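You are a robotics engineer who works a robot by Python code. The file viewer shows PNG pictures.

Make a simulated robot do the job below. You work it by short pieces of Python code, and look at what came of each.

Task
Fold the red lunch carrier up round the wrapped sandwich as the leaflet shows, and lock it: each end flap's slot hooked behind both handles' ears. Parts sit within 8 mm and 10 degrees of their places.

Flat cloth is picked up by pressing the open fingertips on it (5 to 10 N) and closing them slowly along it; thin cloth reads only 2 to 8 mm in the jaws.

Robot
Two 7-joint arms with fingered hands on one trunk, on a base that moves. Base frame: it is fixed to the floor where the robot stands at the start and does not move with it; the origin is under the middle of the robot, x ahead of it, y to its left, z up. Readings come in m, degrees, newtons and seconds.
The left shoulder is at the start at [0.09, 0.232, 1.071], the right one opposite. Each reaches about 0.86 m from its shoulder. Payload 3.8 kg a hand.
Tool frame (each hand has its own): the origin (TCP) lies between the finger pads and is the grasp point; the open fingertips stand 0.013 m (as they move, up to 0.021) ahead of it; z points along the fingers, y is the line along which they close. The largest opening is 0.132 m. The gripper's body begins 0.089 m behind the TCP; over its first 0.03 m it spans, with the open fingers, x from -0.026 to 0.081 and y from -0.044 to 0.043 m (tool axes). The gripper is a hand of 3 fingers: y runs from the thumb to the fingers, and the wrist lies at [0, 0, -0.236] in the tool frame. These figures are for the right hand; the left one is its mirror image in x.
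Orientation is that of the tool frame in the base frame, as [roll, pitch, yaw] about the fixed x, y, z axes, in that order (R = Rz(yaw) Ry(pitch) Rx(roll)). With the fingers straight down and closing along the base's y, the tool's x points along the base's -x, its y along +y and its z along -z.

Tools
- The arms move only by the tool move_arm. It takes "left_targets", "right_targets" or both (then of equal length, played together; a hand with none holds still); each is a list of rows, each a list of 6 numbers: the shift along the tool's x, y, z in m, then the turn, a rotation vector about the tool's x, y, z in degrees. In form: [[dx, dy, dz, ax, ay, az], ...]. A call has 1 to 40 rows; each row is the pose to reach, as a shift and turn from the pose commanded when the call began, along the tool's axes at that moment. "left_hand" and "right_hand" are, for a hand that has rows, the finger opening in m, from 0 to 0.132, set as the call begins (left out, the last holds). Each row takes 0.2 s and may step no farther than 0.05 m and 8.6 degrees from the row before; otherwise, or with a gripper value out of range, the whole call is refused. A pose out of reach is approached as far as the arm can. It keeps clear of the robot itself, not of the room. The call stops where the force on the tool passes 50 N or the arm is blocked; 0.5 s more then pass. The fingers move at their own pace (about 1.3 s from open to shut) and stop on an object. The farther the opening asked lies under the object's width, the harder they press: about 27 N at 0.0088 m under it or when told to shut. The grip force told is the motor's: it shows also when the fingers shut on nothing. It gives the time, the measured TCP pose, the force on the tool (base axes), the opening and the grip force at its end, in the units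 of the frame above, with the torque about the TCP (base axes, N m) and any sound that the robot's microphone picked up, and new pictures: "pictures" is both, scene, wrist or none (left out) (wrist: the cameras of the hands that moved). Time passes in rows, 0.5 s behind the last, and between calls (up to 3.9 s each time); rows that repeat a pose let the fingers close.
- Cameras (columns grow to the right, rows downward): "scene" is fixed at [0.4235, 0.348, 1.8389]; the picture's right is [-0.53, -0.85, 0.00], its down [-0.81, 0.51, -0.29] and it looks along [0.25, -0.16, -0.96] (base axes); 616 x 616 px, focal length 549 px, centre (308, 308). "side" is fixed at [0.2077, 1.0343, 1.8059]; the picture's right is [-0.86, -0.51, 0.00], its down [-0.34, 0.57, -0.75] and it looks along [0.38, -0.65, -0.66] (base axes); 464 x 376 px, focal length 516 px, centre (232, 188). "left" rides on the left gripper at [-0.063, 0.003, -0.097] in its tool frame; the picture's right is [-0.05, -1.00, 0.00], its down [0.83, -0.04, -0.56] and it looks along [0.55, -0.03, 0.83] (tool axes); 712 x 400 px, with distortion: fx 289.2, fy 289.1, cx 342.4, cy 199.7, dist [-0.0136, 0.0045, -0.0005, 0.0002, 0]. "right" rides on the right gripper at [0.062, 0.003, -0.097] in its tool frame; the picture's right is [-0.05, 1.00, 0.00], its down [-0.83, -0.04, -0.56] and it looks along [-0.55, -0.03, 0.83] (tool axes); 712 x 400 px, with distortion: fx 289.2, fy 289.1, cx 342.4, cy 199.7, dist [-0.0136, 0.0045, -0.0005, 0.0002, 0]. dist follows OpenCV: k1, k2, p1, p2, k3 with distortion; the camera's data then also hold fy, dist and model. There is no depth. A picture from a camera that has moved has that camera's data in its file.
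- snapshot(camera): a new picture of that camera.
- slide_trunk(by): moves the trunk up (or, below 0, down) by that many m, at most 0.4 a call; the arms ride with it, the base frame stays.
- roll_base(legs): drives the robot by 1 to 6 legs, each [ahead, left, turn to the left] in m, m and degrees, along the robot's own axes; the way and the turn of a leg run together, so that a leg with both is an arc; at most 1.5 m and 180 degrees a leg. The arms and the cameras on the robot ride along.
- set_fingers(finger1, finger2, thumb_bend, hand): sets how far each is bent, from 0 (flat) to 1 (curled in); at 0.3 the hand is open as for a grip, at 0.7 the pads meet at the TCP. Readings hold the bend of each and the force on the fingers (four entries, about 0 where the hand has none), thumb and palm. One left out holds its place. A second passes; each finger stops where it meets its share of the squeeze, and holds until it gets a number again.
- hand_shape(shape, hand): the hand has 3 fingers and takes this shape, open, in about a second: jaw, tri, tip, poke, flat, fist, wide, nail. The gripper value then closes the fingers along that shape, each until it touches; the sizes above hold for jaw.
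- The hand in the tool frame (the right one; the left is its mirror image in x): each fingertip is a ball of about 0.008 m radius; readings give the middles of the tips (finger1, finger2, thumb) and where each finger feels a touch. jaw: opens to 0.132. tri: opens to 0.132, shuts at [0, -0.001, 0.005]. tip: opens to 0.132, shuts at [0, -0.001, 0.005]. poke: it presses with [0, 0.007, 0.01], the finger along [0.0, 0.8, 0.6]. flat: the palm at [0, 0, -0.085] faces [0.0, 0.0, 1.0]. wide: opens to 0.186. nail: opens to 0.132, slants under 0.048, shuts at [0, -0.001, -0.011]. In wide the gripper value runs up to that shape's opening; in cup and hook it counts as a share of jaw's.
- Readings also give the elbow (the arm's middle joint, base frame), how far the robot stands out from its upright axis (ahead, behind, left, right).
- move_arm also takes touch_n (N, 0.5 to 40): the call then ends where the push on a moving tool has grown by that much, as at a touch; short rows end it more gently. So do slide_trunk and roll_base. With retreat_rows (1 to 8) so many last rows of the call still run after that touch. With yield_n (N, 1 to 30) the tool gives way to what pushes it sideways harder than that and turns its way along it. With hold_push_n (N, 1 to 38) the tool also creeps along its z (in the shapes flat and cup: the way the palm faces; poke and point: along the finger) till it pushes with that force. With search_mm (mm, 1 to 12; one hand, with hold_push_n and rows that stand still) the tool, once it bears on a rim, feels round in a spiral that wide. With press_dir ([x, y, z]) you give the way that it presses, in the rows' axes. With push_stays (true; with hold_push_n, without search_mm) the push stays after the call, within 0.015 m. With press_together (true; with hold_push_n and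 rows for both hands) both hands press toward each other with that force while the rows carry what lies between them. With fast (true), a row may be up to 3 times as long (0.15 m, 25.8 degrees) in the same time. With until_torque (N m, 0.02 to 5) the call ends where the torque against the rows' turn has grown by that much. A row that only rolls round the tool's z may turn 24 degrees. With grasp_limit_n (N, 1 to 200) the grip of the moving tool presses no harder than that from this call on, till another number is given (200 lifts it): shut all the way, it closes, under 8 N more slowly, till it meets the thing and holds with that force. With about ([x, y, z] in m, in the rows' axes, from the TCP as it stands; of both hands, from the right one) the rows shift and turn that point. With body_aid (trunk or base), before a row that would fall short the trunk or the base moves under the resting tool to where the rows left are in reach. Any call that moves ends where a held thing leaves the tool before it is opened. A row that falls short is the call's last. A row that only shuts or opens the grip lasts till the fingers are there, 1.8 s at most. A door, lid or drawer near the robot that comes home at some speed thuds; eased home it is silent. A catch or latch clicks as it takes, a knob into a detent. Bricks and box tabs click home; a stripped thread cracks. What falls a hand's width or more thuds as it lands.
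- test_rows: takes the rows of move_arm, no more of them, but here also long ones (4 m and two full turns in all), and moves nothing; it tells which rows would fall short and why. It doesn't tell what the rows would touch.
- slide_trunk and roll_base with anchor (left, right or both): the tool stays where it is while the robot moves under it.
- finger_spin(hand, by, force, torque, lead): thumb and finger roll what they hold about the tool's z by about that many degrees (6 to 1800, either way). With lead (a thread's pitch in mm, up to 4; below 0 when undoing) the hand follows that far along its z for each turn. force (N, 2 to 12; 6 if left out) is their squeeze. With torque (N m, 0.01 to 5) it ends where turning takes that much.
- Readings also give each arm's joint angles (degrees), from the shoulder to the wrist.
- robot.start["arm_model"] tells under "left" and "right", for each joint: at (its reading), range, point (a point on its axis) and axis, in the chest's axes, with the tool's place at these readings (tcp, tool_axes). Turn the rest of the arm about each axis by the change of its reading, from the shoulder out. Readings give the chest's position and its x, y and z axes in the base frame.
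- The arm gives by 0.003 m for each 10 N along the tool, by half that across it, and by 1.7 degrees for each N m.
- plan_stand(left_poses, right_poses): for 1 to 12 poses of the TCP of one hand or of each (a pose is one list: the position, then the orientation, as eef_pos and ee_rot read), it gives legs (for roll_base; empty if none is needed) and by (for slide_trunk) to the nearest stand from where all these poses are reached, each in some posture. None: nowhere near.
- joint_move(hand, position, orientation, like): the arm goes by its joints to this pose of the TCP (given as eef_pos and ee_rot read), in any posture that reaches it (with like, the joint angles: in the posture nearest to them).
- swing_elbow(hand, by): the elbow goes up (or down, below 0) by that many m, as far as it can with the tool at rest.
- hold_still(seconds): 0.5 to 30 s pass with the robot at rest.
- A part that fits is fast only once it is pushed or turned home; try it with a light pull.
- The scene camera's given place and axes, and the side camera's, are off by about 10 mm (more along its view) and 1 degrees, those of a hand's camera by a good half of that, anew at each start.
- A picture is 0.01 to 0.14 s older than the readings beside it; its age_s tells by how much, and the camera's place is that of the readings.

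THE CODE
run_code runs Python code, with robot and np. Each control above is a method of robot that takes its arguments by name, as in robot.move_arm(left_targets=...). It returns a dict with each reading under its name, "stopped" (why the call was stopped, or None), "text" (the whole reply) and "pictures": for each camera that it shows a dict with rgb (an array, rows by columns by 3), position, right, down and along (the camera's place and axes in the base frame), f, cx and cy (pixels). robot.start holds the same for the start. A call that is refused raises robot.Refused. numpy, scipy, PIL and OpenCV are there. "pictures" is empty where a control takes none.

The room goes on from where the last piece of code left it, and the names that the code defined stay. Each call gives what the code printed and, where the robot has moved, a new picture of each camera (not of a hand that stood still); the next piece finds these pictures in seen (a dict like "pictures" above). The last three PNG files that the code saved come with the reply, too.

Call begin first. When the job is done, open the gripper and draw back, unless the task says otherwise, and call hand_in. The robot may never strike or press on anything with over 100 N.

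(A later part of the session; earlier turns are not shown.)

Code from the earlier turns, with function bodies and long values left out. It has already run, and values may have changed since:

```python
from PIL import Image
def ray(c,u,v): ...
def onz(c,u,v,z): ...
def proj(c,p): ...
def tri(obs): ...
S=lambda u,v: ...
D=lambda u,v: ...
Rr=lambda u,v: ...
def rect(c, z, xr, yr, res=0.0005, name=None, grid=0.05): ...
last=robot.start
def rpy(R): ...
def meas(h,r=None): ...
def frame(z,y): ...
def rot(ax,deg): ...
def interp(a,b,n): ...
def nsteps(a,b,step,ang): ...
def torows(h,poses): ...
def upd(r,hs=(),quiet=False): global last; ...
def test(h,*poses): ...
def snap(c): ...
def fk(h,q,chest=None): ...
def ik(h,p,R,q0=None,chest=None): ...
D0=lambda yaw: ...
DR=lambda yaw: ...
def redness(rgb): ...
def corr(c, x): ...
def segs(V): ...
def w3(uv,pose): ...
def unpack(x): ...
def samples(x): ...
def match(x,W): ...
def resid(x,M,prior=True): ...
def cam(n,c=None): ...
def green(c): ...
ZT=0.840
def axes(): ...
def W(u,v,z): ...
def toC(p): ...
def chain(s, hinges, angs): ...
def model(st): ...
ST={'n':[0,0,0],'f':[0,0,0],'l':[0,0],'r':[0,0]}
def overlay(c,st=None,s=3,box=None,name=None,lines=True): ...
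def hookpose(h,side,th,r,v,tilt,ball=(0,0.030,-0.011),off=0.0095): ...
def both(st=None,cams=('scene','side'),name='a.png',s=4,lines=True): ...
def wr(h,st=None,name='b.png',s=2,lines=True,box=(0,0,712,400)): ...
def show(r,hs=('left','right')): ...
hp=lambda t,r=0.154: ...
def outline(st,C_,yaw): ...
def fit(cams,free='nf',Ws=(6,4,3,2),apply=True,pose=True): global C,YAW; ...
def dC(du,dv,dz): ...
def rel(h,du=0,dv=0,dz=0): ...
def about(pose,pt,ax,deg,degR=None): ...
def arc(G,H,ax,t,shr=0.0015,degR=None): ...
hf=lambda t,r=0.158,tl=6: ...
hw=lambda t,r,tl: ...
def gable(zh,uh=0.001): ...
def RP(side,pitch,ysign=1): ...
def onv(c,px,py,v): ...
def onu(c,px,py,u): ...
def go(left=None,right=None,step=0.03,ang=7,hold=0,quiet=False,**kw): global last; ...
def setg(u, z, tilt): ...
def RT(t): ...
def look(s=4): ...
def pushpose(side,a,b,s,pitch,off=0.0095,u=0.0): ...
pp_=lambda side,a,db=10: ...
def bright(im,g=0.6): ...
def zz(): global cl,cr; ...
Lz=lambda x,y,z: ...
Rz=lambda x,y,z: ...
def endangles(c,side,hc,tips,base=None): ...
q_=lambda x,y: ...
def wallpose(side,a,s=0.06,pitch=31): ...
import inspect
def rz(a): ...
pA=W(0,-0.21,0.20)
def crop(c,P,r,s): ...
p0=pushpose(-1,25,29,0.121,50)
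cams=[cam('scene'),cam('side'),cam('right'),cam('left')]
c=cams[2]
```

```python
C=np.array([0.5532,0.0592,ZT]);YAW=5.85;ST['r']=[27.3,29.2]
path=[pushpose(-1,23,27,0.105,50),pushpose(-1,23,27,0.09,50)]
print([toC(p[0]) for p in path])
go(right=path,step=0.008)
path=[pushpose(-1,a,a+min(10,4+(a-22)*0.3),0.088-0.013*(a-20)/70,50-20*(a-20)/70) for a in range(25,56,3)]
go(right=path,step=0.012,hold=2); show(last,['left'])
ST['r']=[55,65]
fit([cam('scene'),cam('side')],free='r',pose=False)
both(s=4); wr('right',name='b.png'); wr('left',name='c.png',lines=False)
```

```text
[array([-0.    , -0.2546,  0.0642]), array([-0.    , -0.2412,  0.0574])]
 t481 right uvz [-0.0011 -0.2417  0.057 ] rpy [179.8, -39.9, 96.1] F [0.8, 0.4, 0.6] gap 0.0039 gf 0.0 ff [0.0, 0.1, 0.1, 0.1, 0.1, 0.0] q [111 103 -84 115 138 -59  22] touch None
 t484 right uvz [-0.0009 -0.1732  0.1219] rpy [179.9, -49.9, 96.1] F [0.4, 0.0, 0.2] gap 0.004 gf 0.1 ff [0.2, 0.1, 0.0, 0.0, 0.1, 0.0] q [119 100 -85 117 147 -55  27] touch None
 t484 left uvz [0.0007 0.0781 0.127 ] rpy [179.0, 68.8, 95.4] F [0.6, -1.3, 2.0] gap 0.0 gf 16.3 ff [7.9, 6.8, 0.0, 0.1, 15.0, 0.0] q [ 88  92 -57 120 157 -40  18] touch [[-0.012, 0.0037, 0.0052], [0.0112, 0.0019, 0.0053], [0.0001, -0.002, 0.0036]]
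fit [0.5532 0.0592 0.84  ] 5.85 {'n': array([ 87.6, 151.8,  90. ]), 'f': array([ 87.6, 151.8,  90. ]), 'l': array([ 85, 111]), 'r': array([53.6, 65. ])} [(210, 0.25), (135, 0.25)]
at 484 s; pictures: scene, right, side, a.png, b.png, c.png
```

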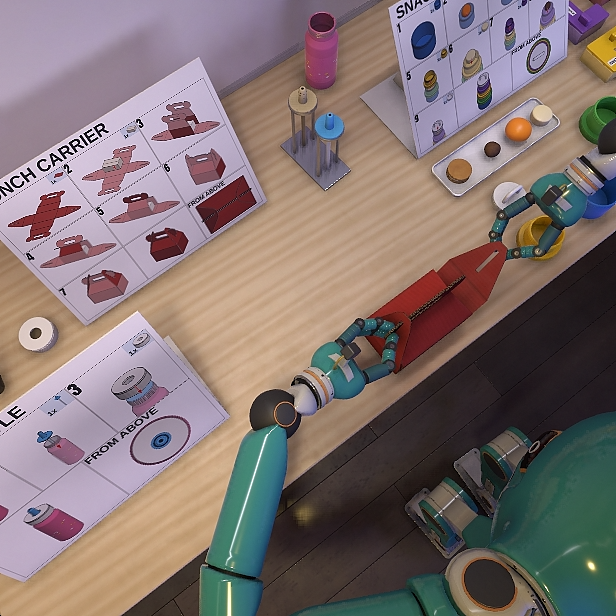

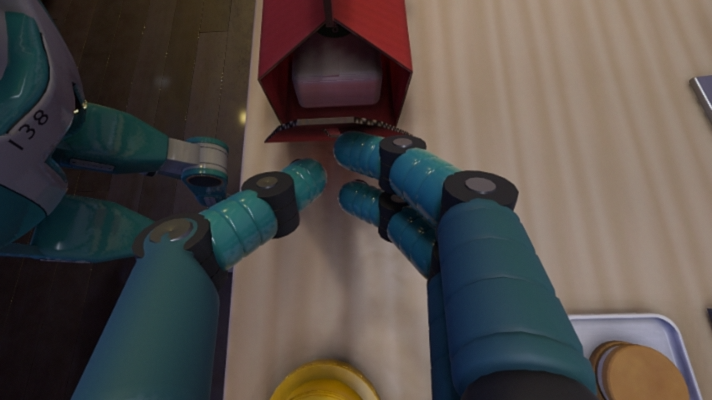

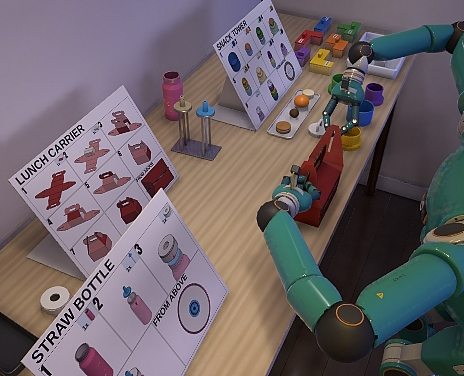

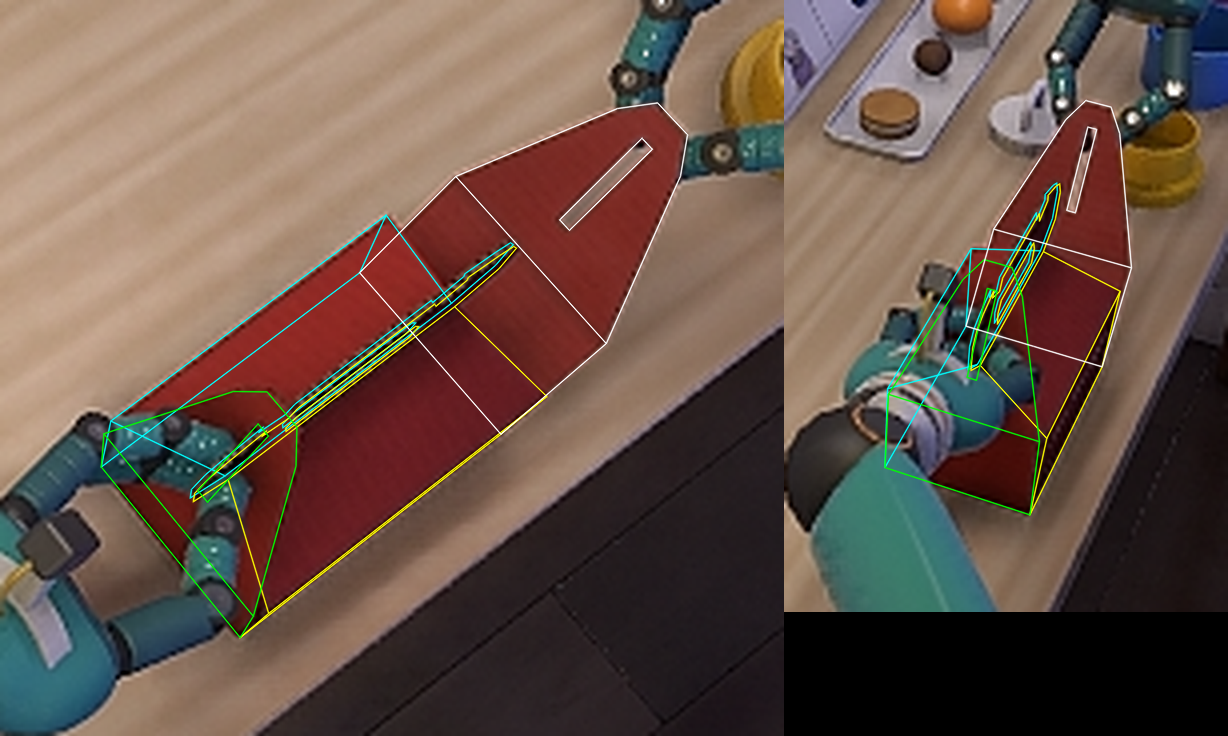

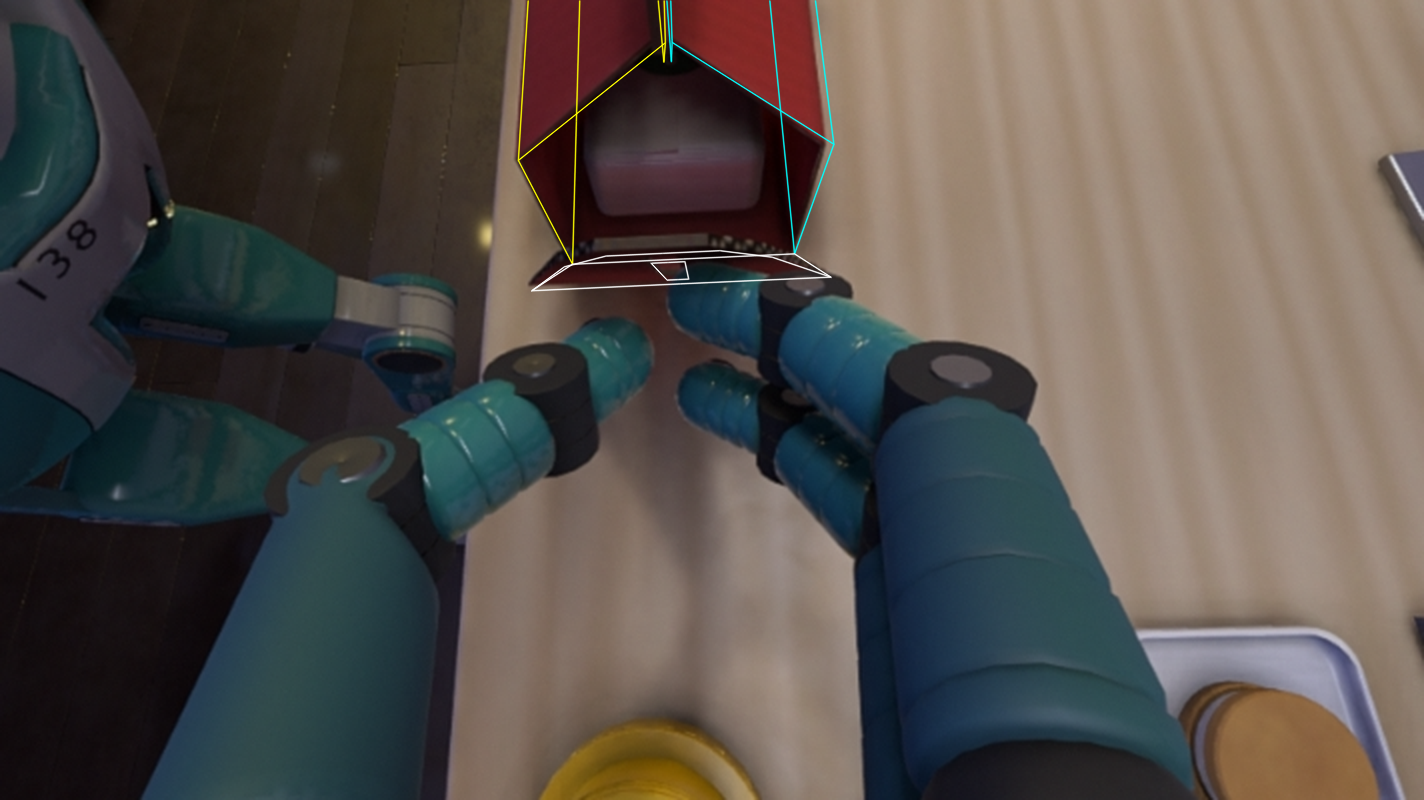

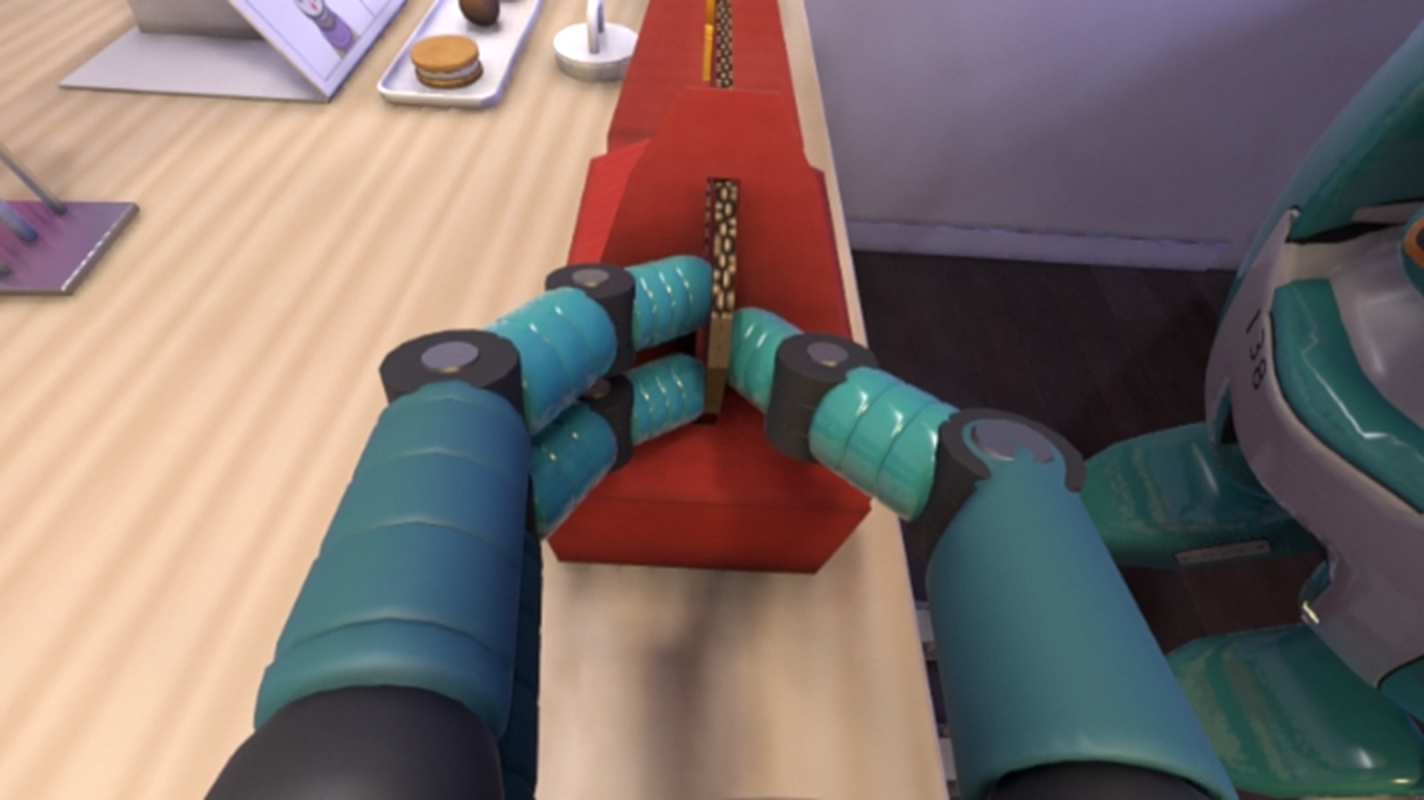

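```python
go(right=[pp_(-1,a) for a in range(58,77,3)],step=0.01,hold=3,right_hand=0.013); show(last,['left'])
ST['r']=[76,86]
fit([cam('scene'),cam('side')],free='r',pose=False)
both(s=4); 
a=overlay(cam('right'),s=4.5,box=(230,0,450,220),lines=False); b=overlay(cam('right'),s=4.5,box=(230,0,450,220))
Image.fromarray(np.hstack([a,b])).save('b.png')
overlay(cam('left'),s=5,box=(270,0,450,200),lines=False,name='c.png');
```

```text
t486 right uvz [-0.0008 -0.1213  0.1372] rpy [179.9, -56.2, 96.2] F [0.5, -0.7, 0.0] gap 0.014 gf 0.1 ff [0.2, 0.0, 0.0, 0.0, 0.1, 0.0] q [118  95 -82 119 150 -47  28] touch None
 t486 left uvz [0.0007 0.0781 0.127 ] rpy [179.0, 68.8, 95.4] F [0.8, -0.5, 2.2] gap 0.0 gf 15.7 ff [7.8, 6.9, 0.0, 0.0, 15.1, 0.0] q [ 88  92 -57 120 157 -40  18] touch [[-0.0127, 0.0029, 0.0047], [0.0106, 0.0019, 0.0054], [-0.0004, -0.0019, 0.004]]
fit [0.5532 0.0592 0.84  ] 5.65 {'n': array([ 87.6, 151.8,  90. ]), 'f': array([ 87.6, 151.8,  90. ]), 'l': array([ 85, 111]), 'r': array([76.3, 87.1])} [(212, 0.22), (160, 0.3)]
at 486 s; pictures: scene, right, side, a.png, b.png, c.png
```

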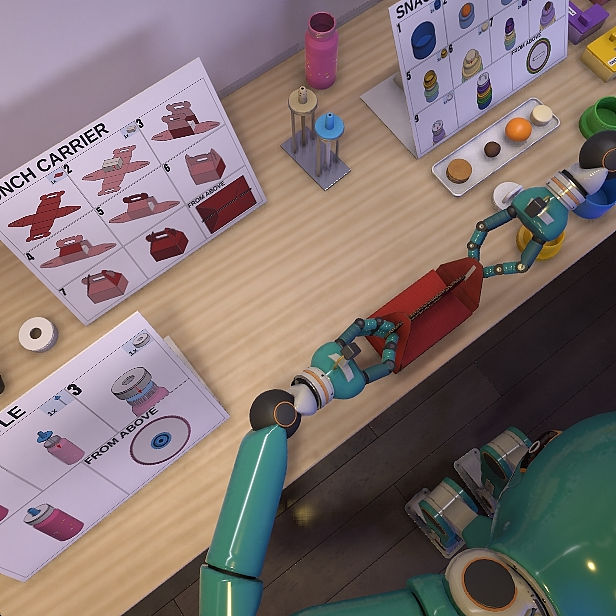

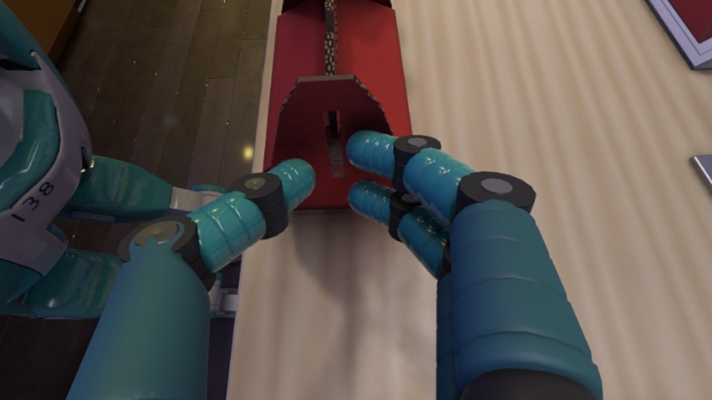

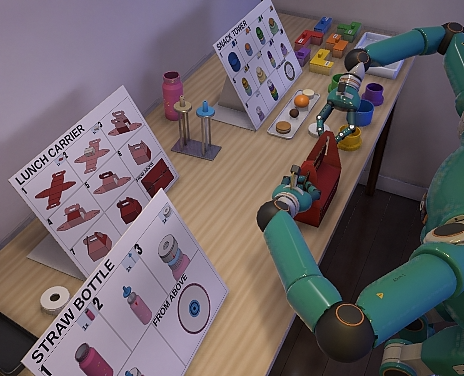

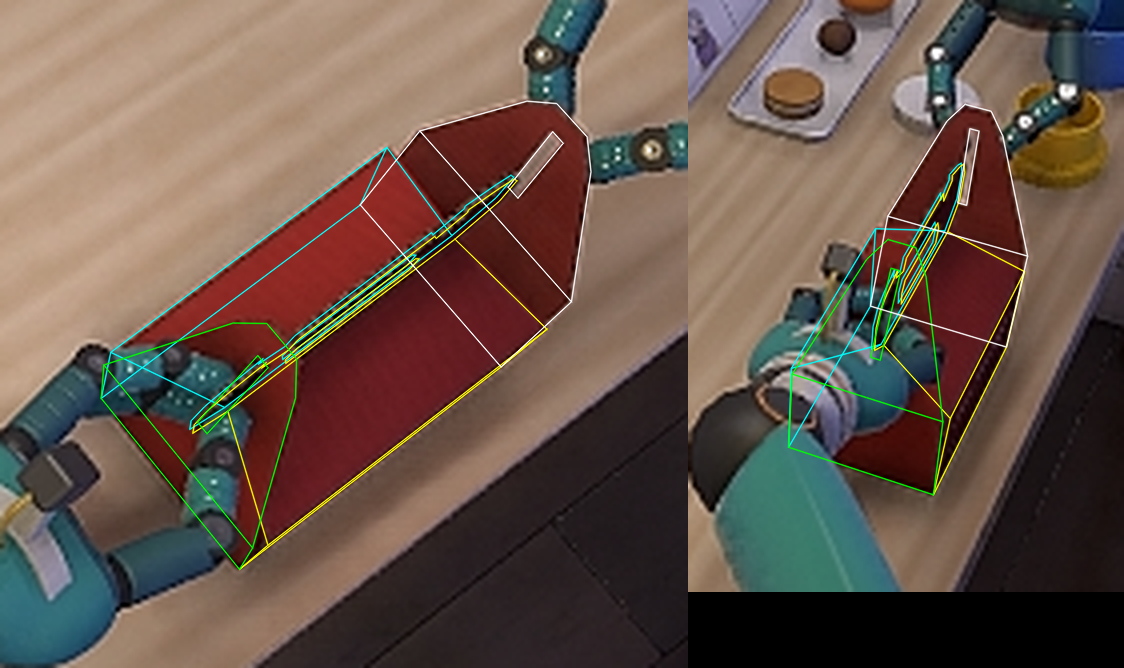

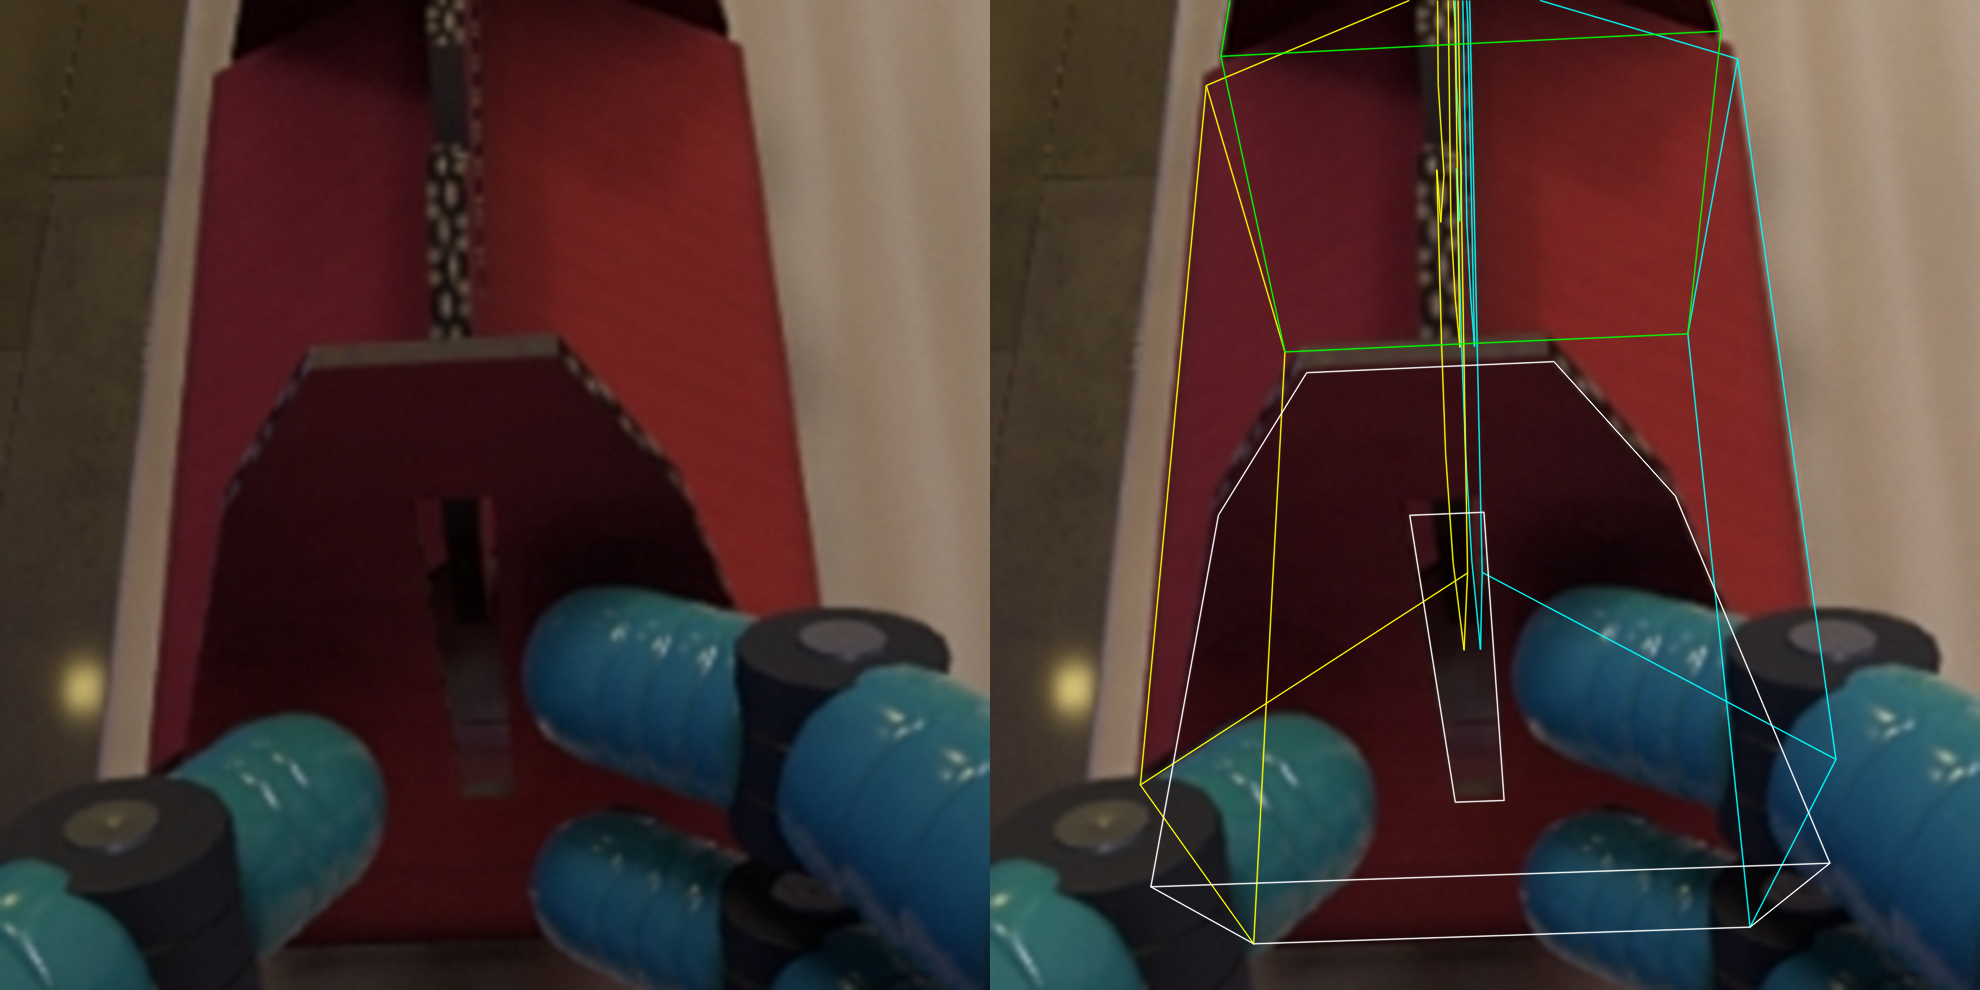

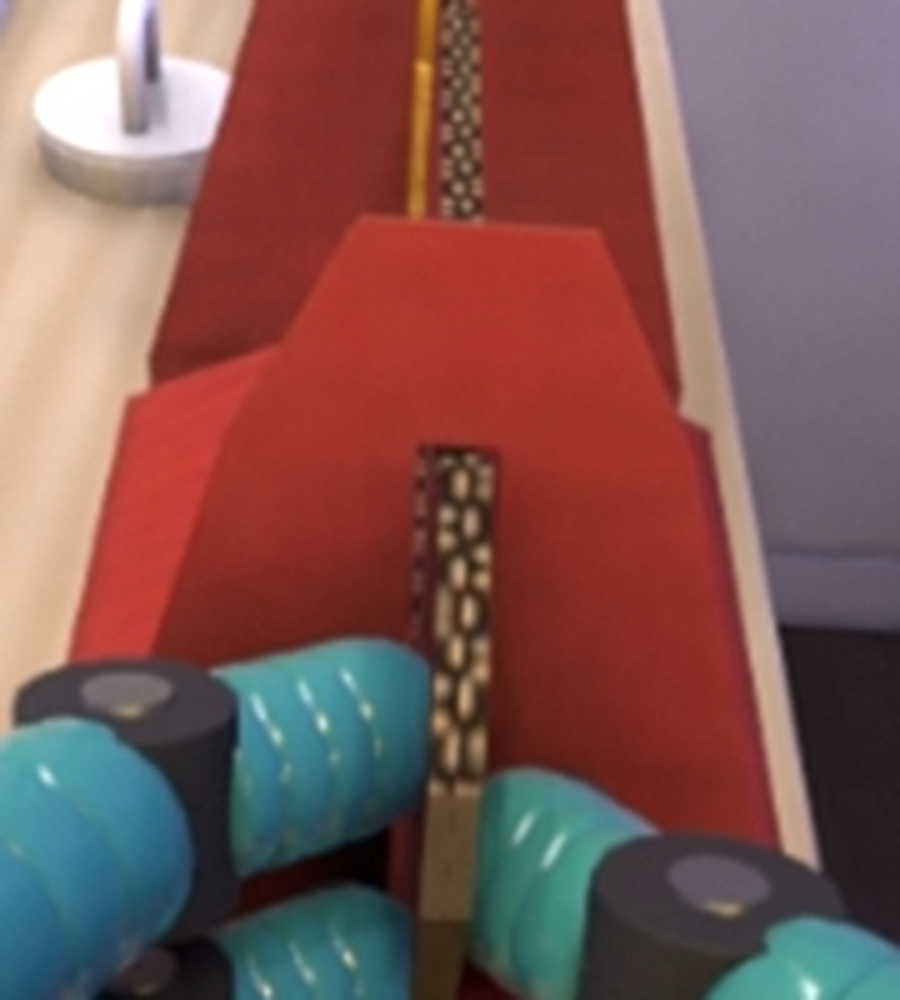

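```python
go(left=rel('left',0.0008,0,0),hold=2)
go(right=[pp_(-1,a) for a in (77.5,79)]+[pushpose(-1,80.5,90.5,0.074,31)],step=0.005,hold=3); show(last,['left'])
ST['r']=[80.5,91]
def rv():
    c=cam('right');a=bright(overlay(c,s=4.4,box=(230,0,450,220),lines=False)) if False else overlay(c,s=4.4,box=(230,0,450,220),lines=False)
    a=(255*(a/255.)**0.6).astype(np.uint8)
    b=overlay(c,s=4.4,box=(230,0,450,220))
    Image.fromarray(np.hstack([a,b])).save('b.png')
rv()
overlay(cam('left'),s=5,box=(270,0,450,200),lines=False,name='c.png');
```

```text
t487 left uvz [0.0005 0.0787 0.1285] rpy [179.1, 68.8, 95.4] F [-0.4, 0.2, 2.2] gap 0.0 gf 16.2 ff [7.9, 6.7, 0.1, 0.1, 15.0, 0.0] q [ 88  92 -57 120 157 -40  18] touch [[-0.0121, 0.0027, 0.0057], [0.0105, 0.0015, 0.0055], [-0.0009, -0.002, 0.0044]]
 t488 right uvz [-0.0012 -0.1098  0.1374] rpy [179.9, -59.1, 95.5] F [-0.3, -0.8, 0.8] gap 0.014 gf 0.0 ff [0.2, 0.0, 0.0, 0.0, 0.0, 0.0] q [116  94 -81 120 152 -44  26] touch None
 t488 left uvz [0.0005 0.0787 0.1284] rpy [179.0, 68.8, 95.3] F [-0.1, 0.0, 3.5] gap 0.0 gf 16.3 ff [8.5, 6.6, 0.0, 0.0, 15.2, 0.1] q [ 88  92 -57 120 157 -40  18] touch [[-0.0124, 0.0032, 0.0049], [0.0106, 0.0018, 0.0048], [-0.0001, -0.0022, 0.0031]]
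at 488 s; pictures: scene, right, side, b.png, c.png
```

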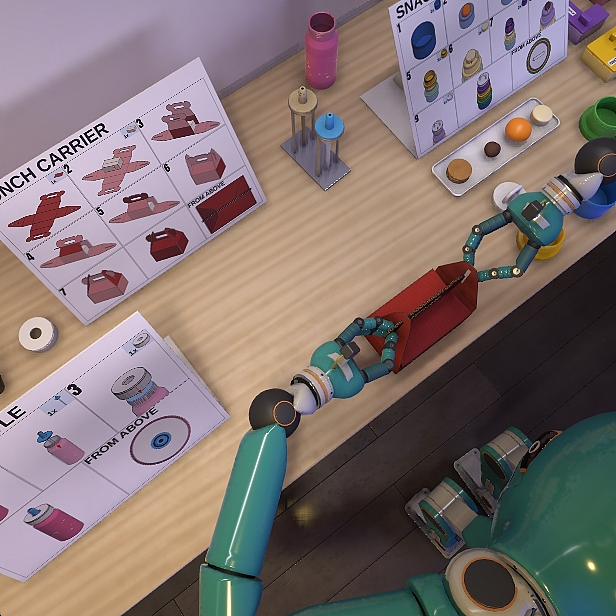

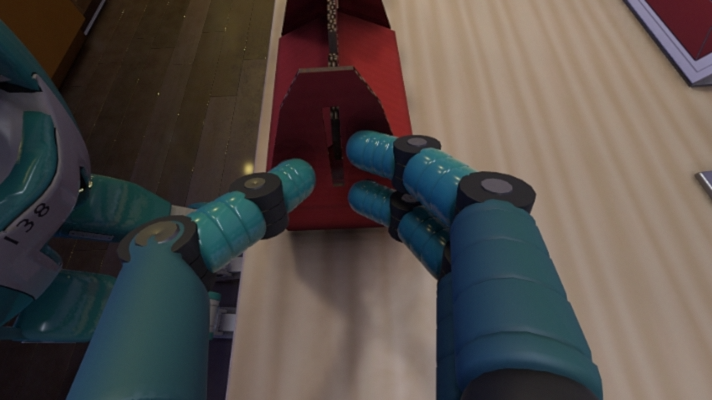

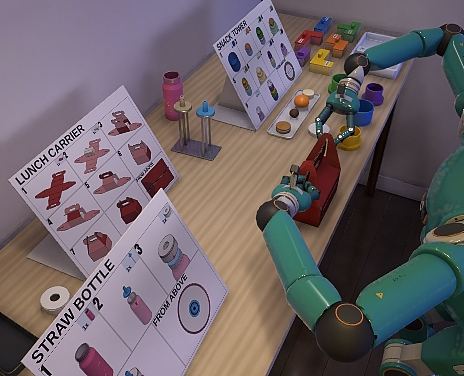

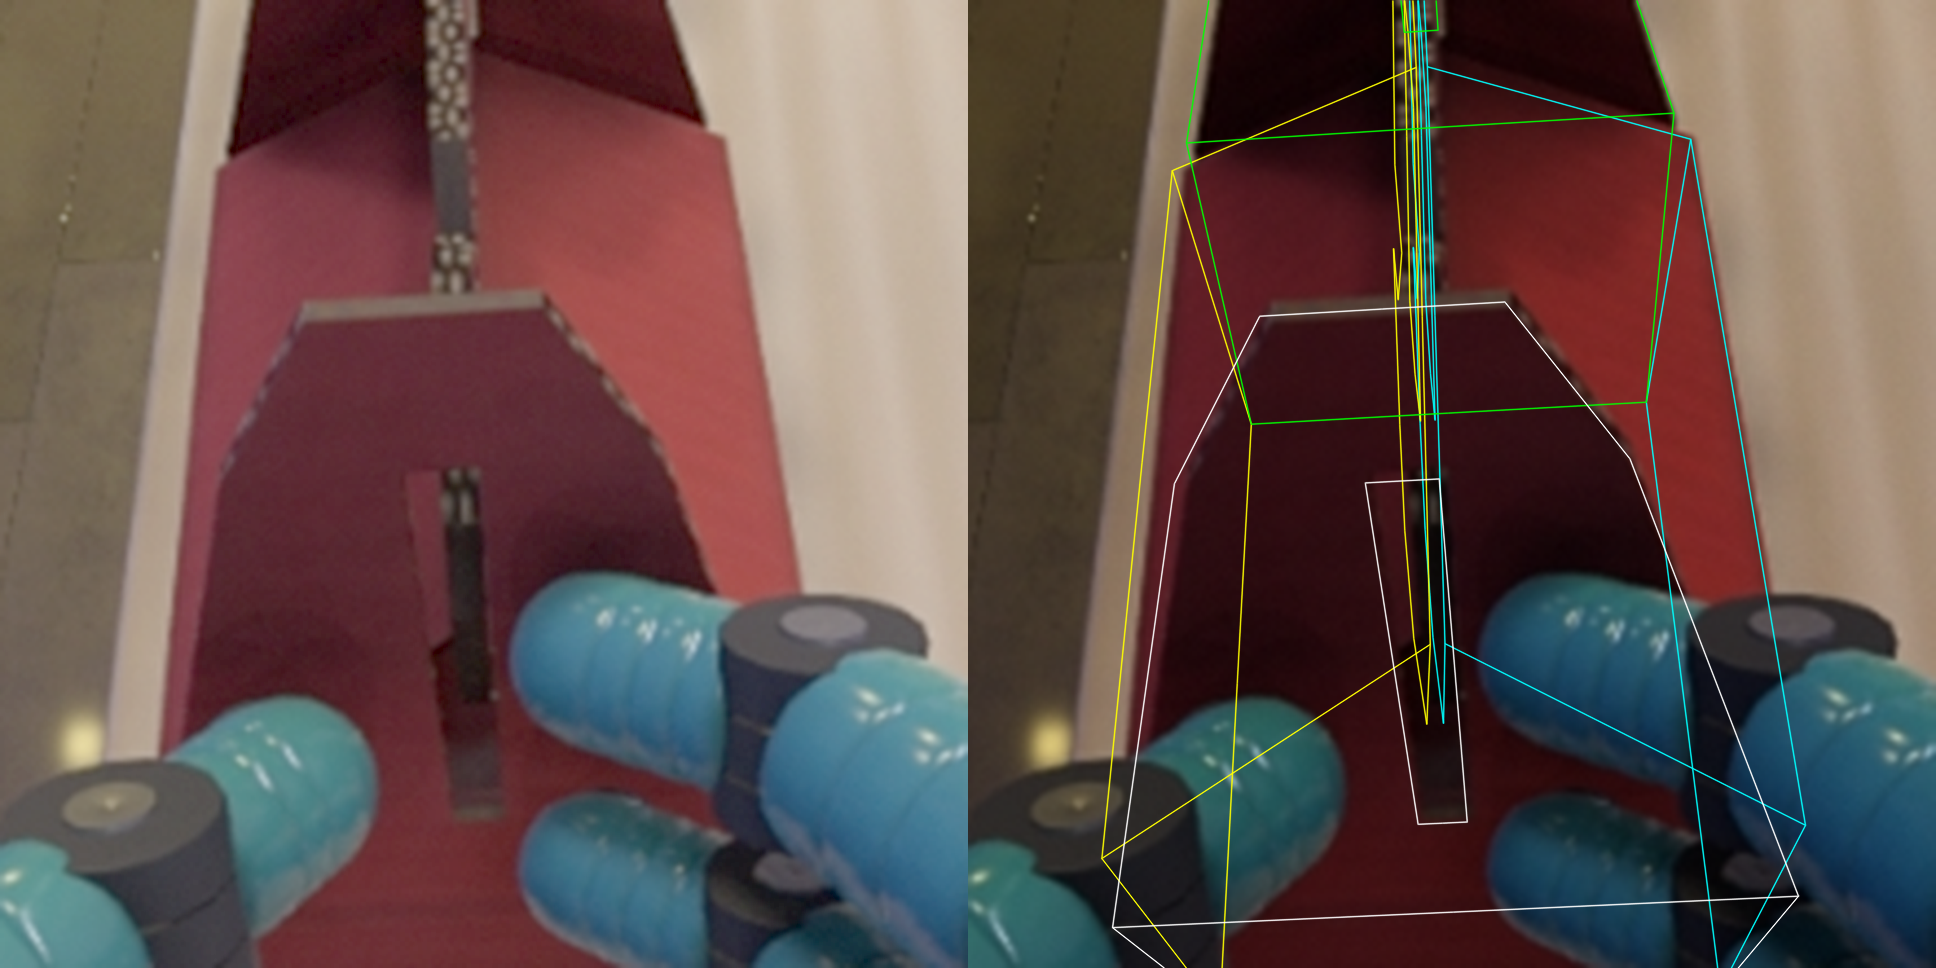

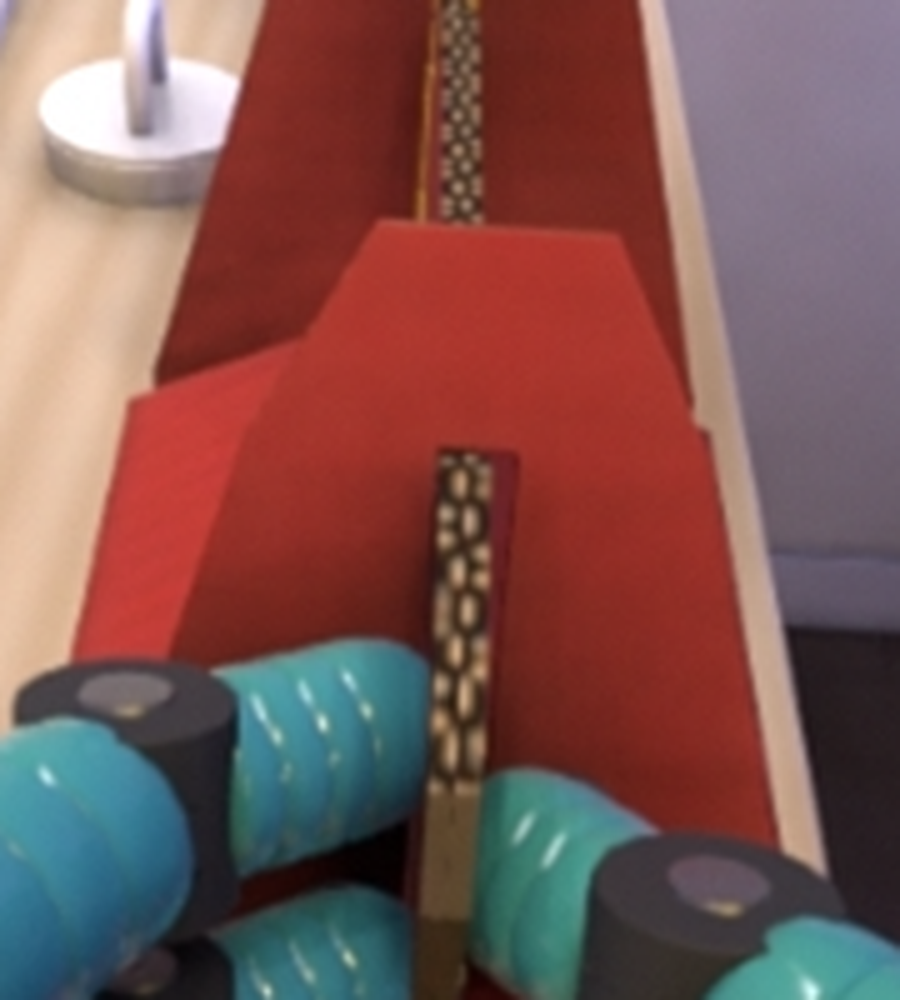

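```python
for a in (82,83.5,85,87,88.5,90):
    r=go(right=pushpose(-1,a,a+10,0.074,31),step=0.004,hold=2)
    if max(r['right_finger forces'])>1.6: print('force'); break
show(last,['left'])
ST['r']=[a-1,a+11]
fit([cam('scene'),cam('side')],free='r',pose=False)
both(s=4);rv()
overlay(cam('left'),s=5,box=(270,0,450,200),lines=False,name='c.png');
```

```text
t489 right uvz [-0.001  -0.1056  0.1387] rpy [-180.0, -59.0, 95.2] F [-0.2, -0.7, 0.4] gap 0.014 gf 0.0 ff [0.3, 0.0, 0.0, 0.1, 0.1, 0.0] q [116  94 -81 120 152 -43  28] touch [[0.0154, 0.0128, 0.0144], None, None]
 t490 right uvz [-0.0014 -0.1022  0.1385] rpy [-180.0, -59.1, 95.5] F [-0.3, -1.1, 0.2] gap 0.0127 gf 0.0 ff [0.3, 0.1, 0.0, 0.0, 0.0, 0.1] q [116  93 -81 120 152 -43  28] touch [[0.0151, 0.0127, 0.0153], None, None]
 t490 right uvz [-0.001  -0.0979  0.1388] rpy [-179.9, -58.9, 95.3] F [0.1, -0.6, -0.5] gap 0.0135 gf 0.0 ff [0.3, 0.0, 0.1, 0.0, 0.0, 0.0] q [116  93 -81 121 151 -42  29] touch [[0.0164, 0.0131, 0.0139], None, None]
 t491 right uvz [-0.0015 -0.0923  0.1397] rpy [180.0, -59.1, 95.6] F [0.3, -0.5, -0.3] gap 0.0132 gf 0.0 ff [0.5, 0.0, 0.1, 0.0, 0.0, 0.0] q [117  92 -81 121 150 -41  30] touch [[0.0162, 0.0125, 0.0141], None, None]
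 t492 right uvz [ 0.0001 -0.0909  0.1392] rpy [180.0, -59.1, 95.5] F [0.2, -1.2, 0.1] gap 0.0131 gf 0.1 ff [0.3, 0.0, 0.0, 0.0, 0.1, 0.1] q [117  92 -81 121 150 -41  30] touch [[0.0159, 0.0141, 0.0159], None, None]
 t493 right uvz [-0.0014 -0.0858  0.1389] rpy [180.0, -59.1, 95.5] F [0.0, -0.7, -0.6] gap 0.0138 gf 0.1 ff [0.6, 0.0, 0.0, 0.0, 0.0, 0.1] q [117  91 -81 121 150 -40  31] touch [[0.0158, 0.0139, 0.0141], None, None]
 t493 left uvz [0.0005 0.0787 0.1284] rpy [179.0, 68.8, 95.3] F [-0.7, 0.1, 2.6] gap 0.0 gf 15.5 ff [8.3, 6.8, 0.1, 0.1, 15.3, 0.0] q [ 88  92 -57 120 157 -40  18] touch [[-0.0123, 0.0029, 0.005], [0.0109, 0.0018, 0.0053], [-0.0001, -0.0022, 0.0033]]
fit [0.5532 0.0592 0.84  ] 5.65 {'n': array([ 87.6, 151.8,  90. ]), 'f': array([ 87.6, 151.8,  90. ]), 'l': array([ 85, 111]), 'r': array([ 82.3, 108.2])} [(201, 0.25), (132, 0.26)]
at 493 s; pictures: scene, right, side, a.png, b.png, c.png
```

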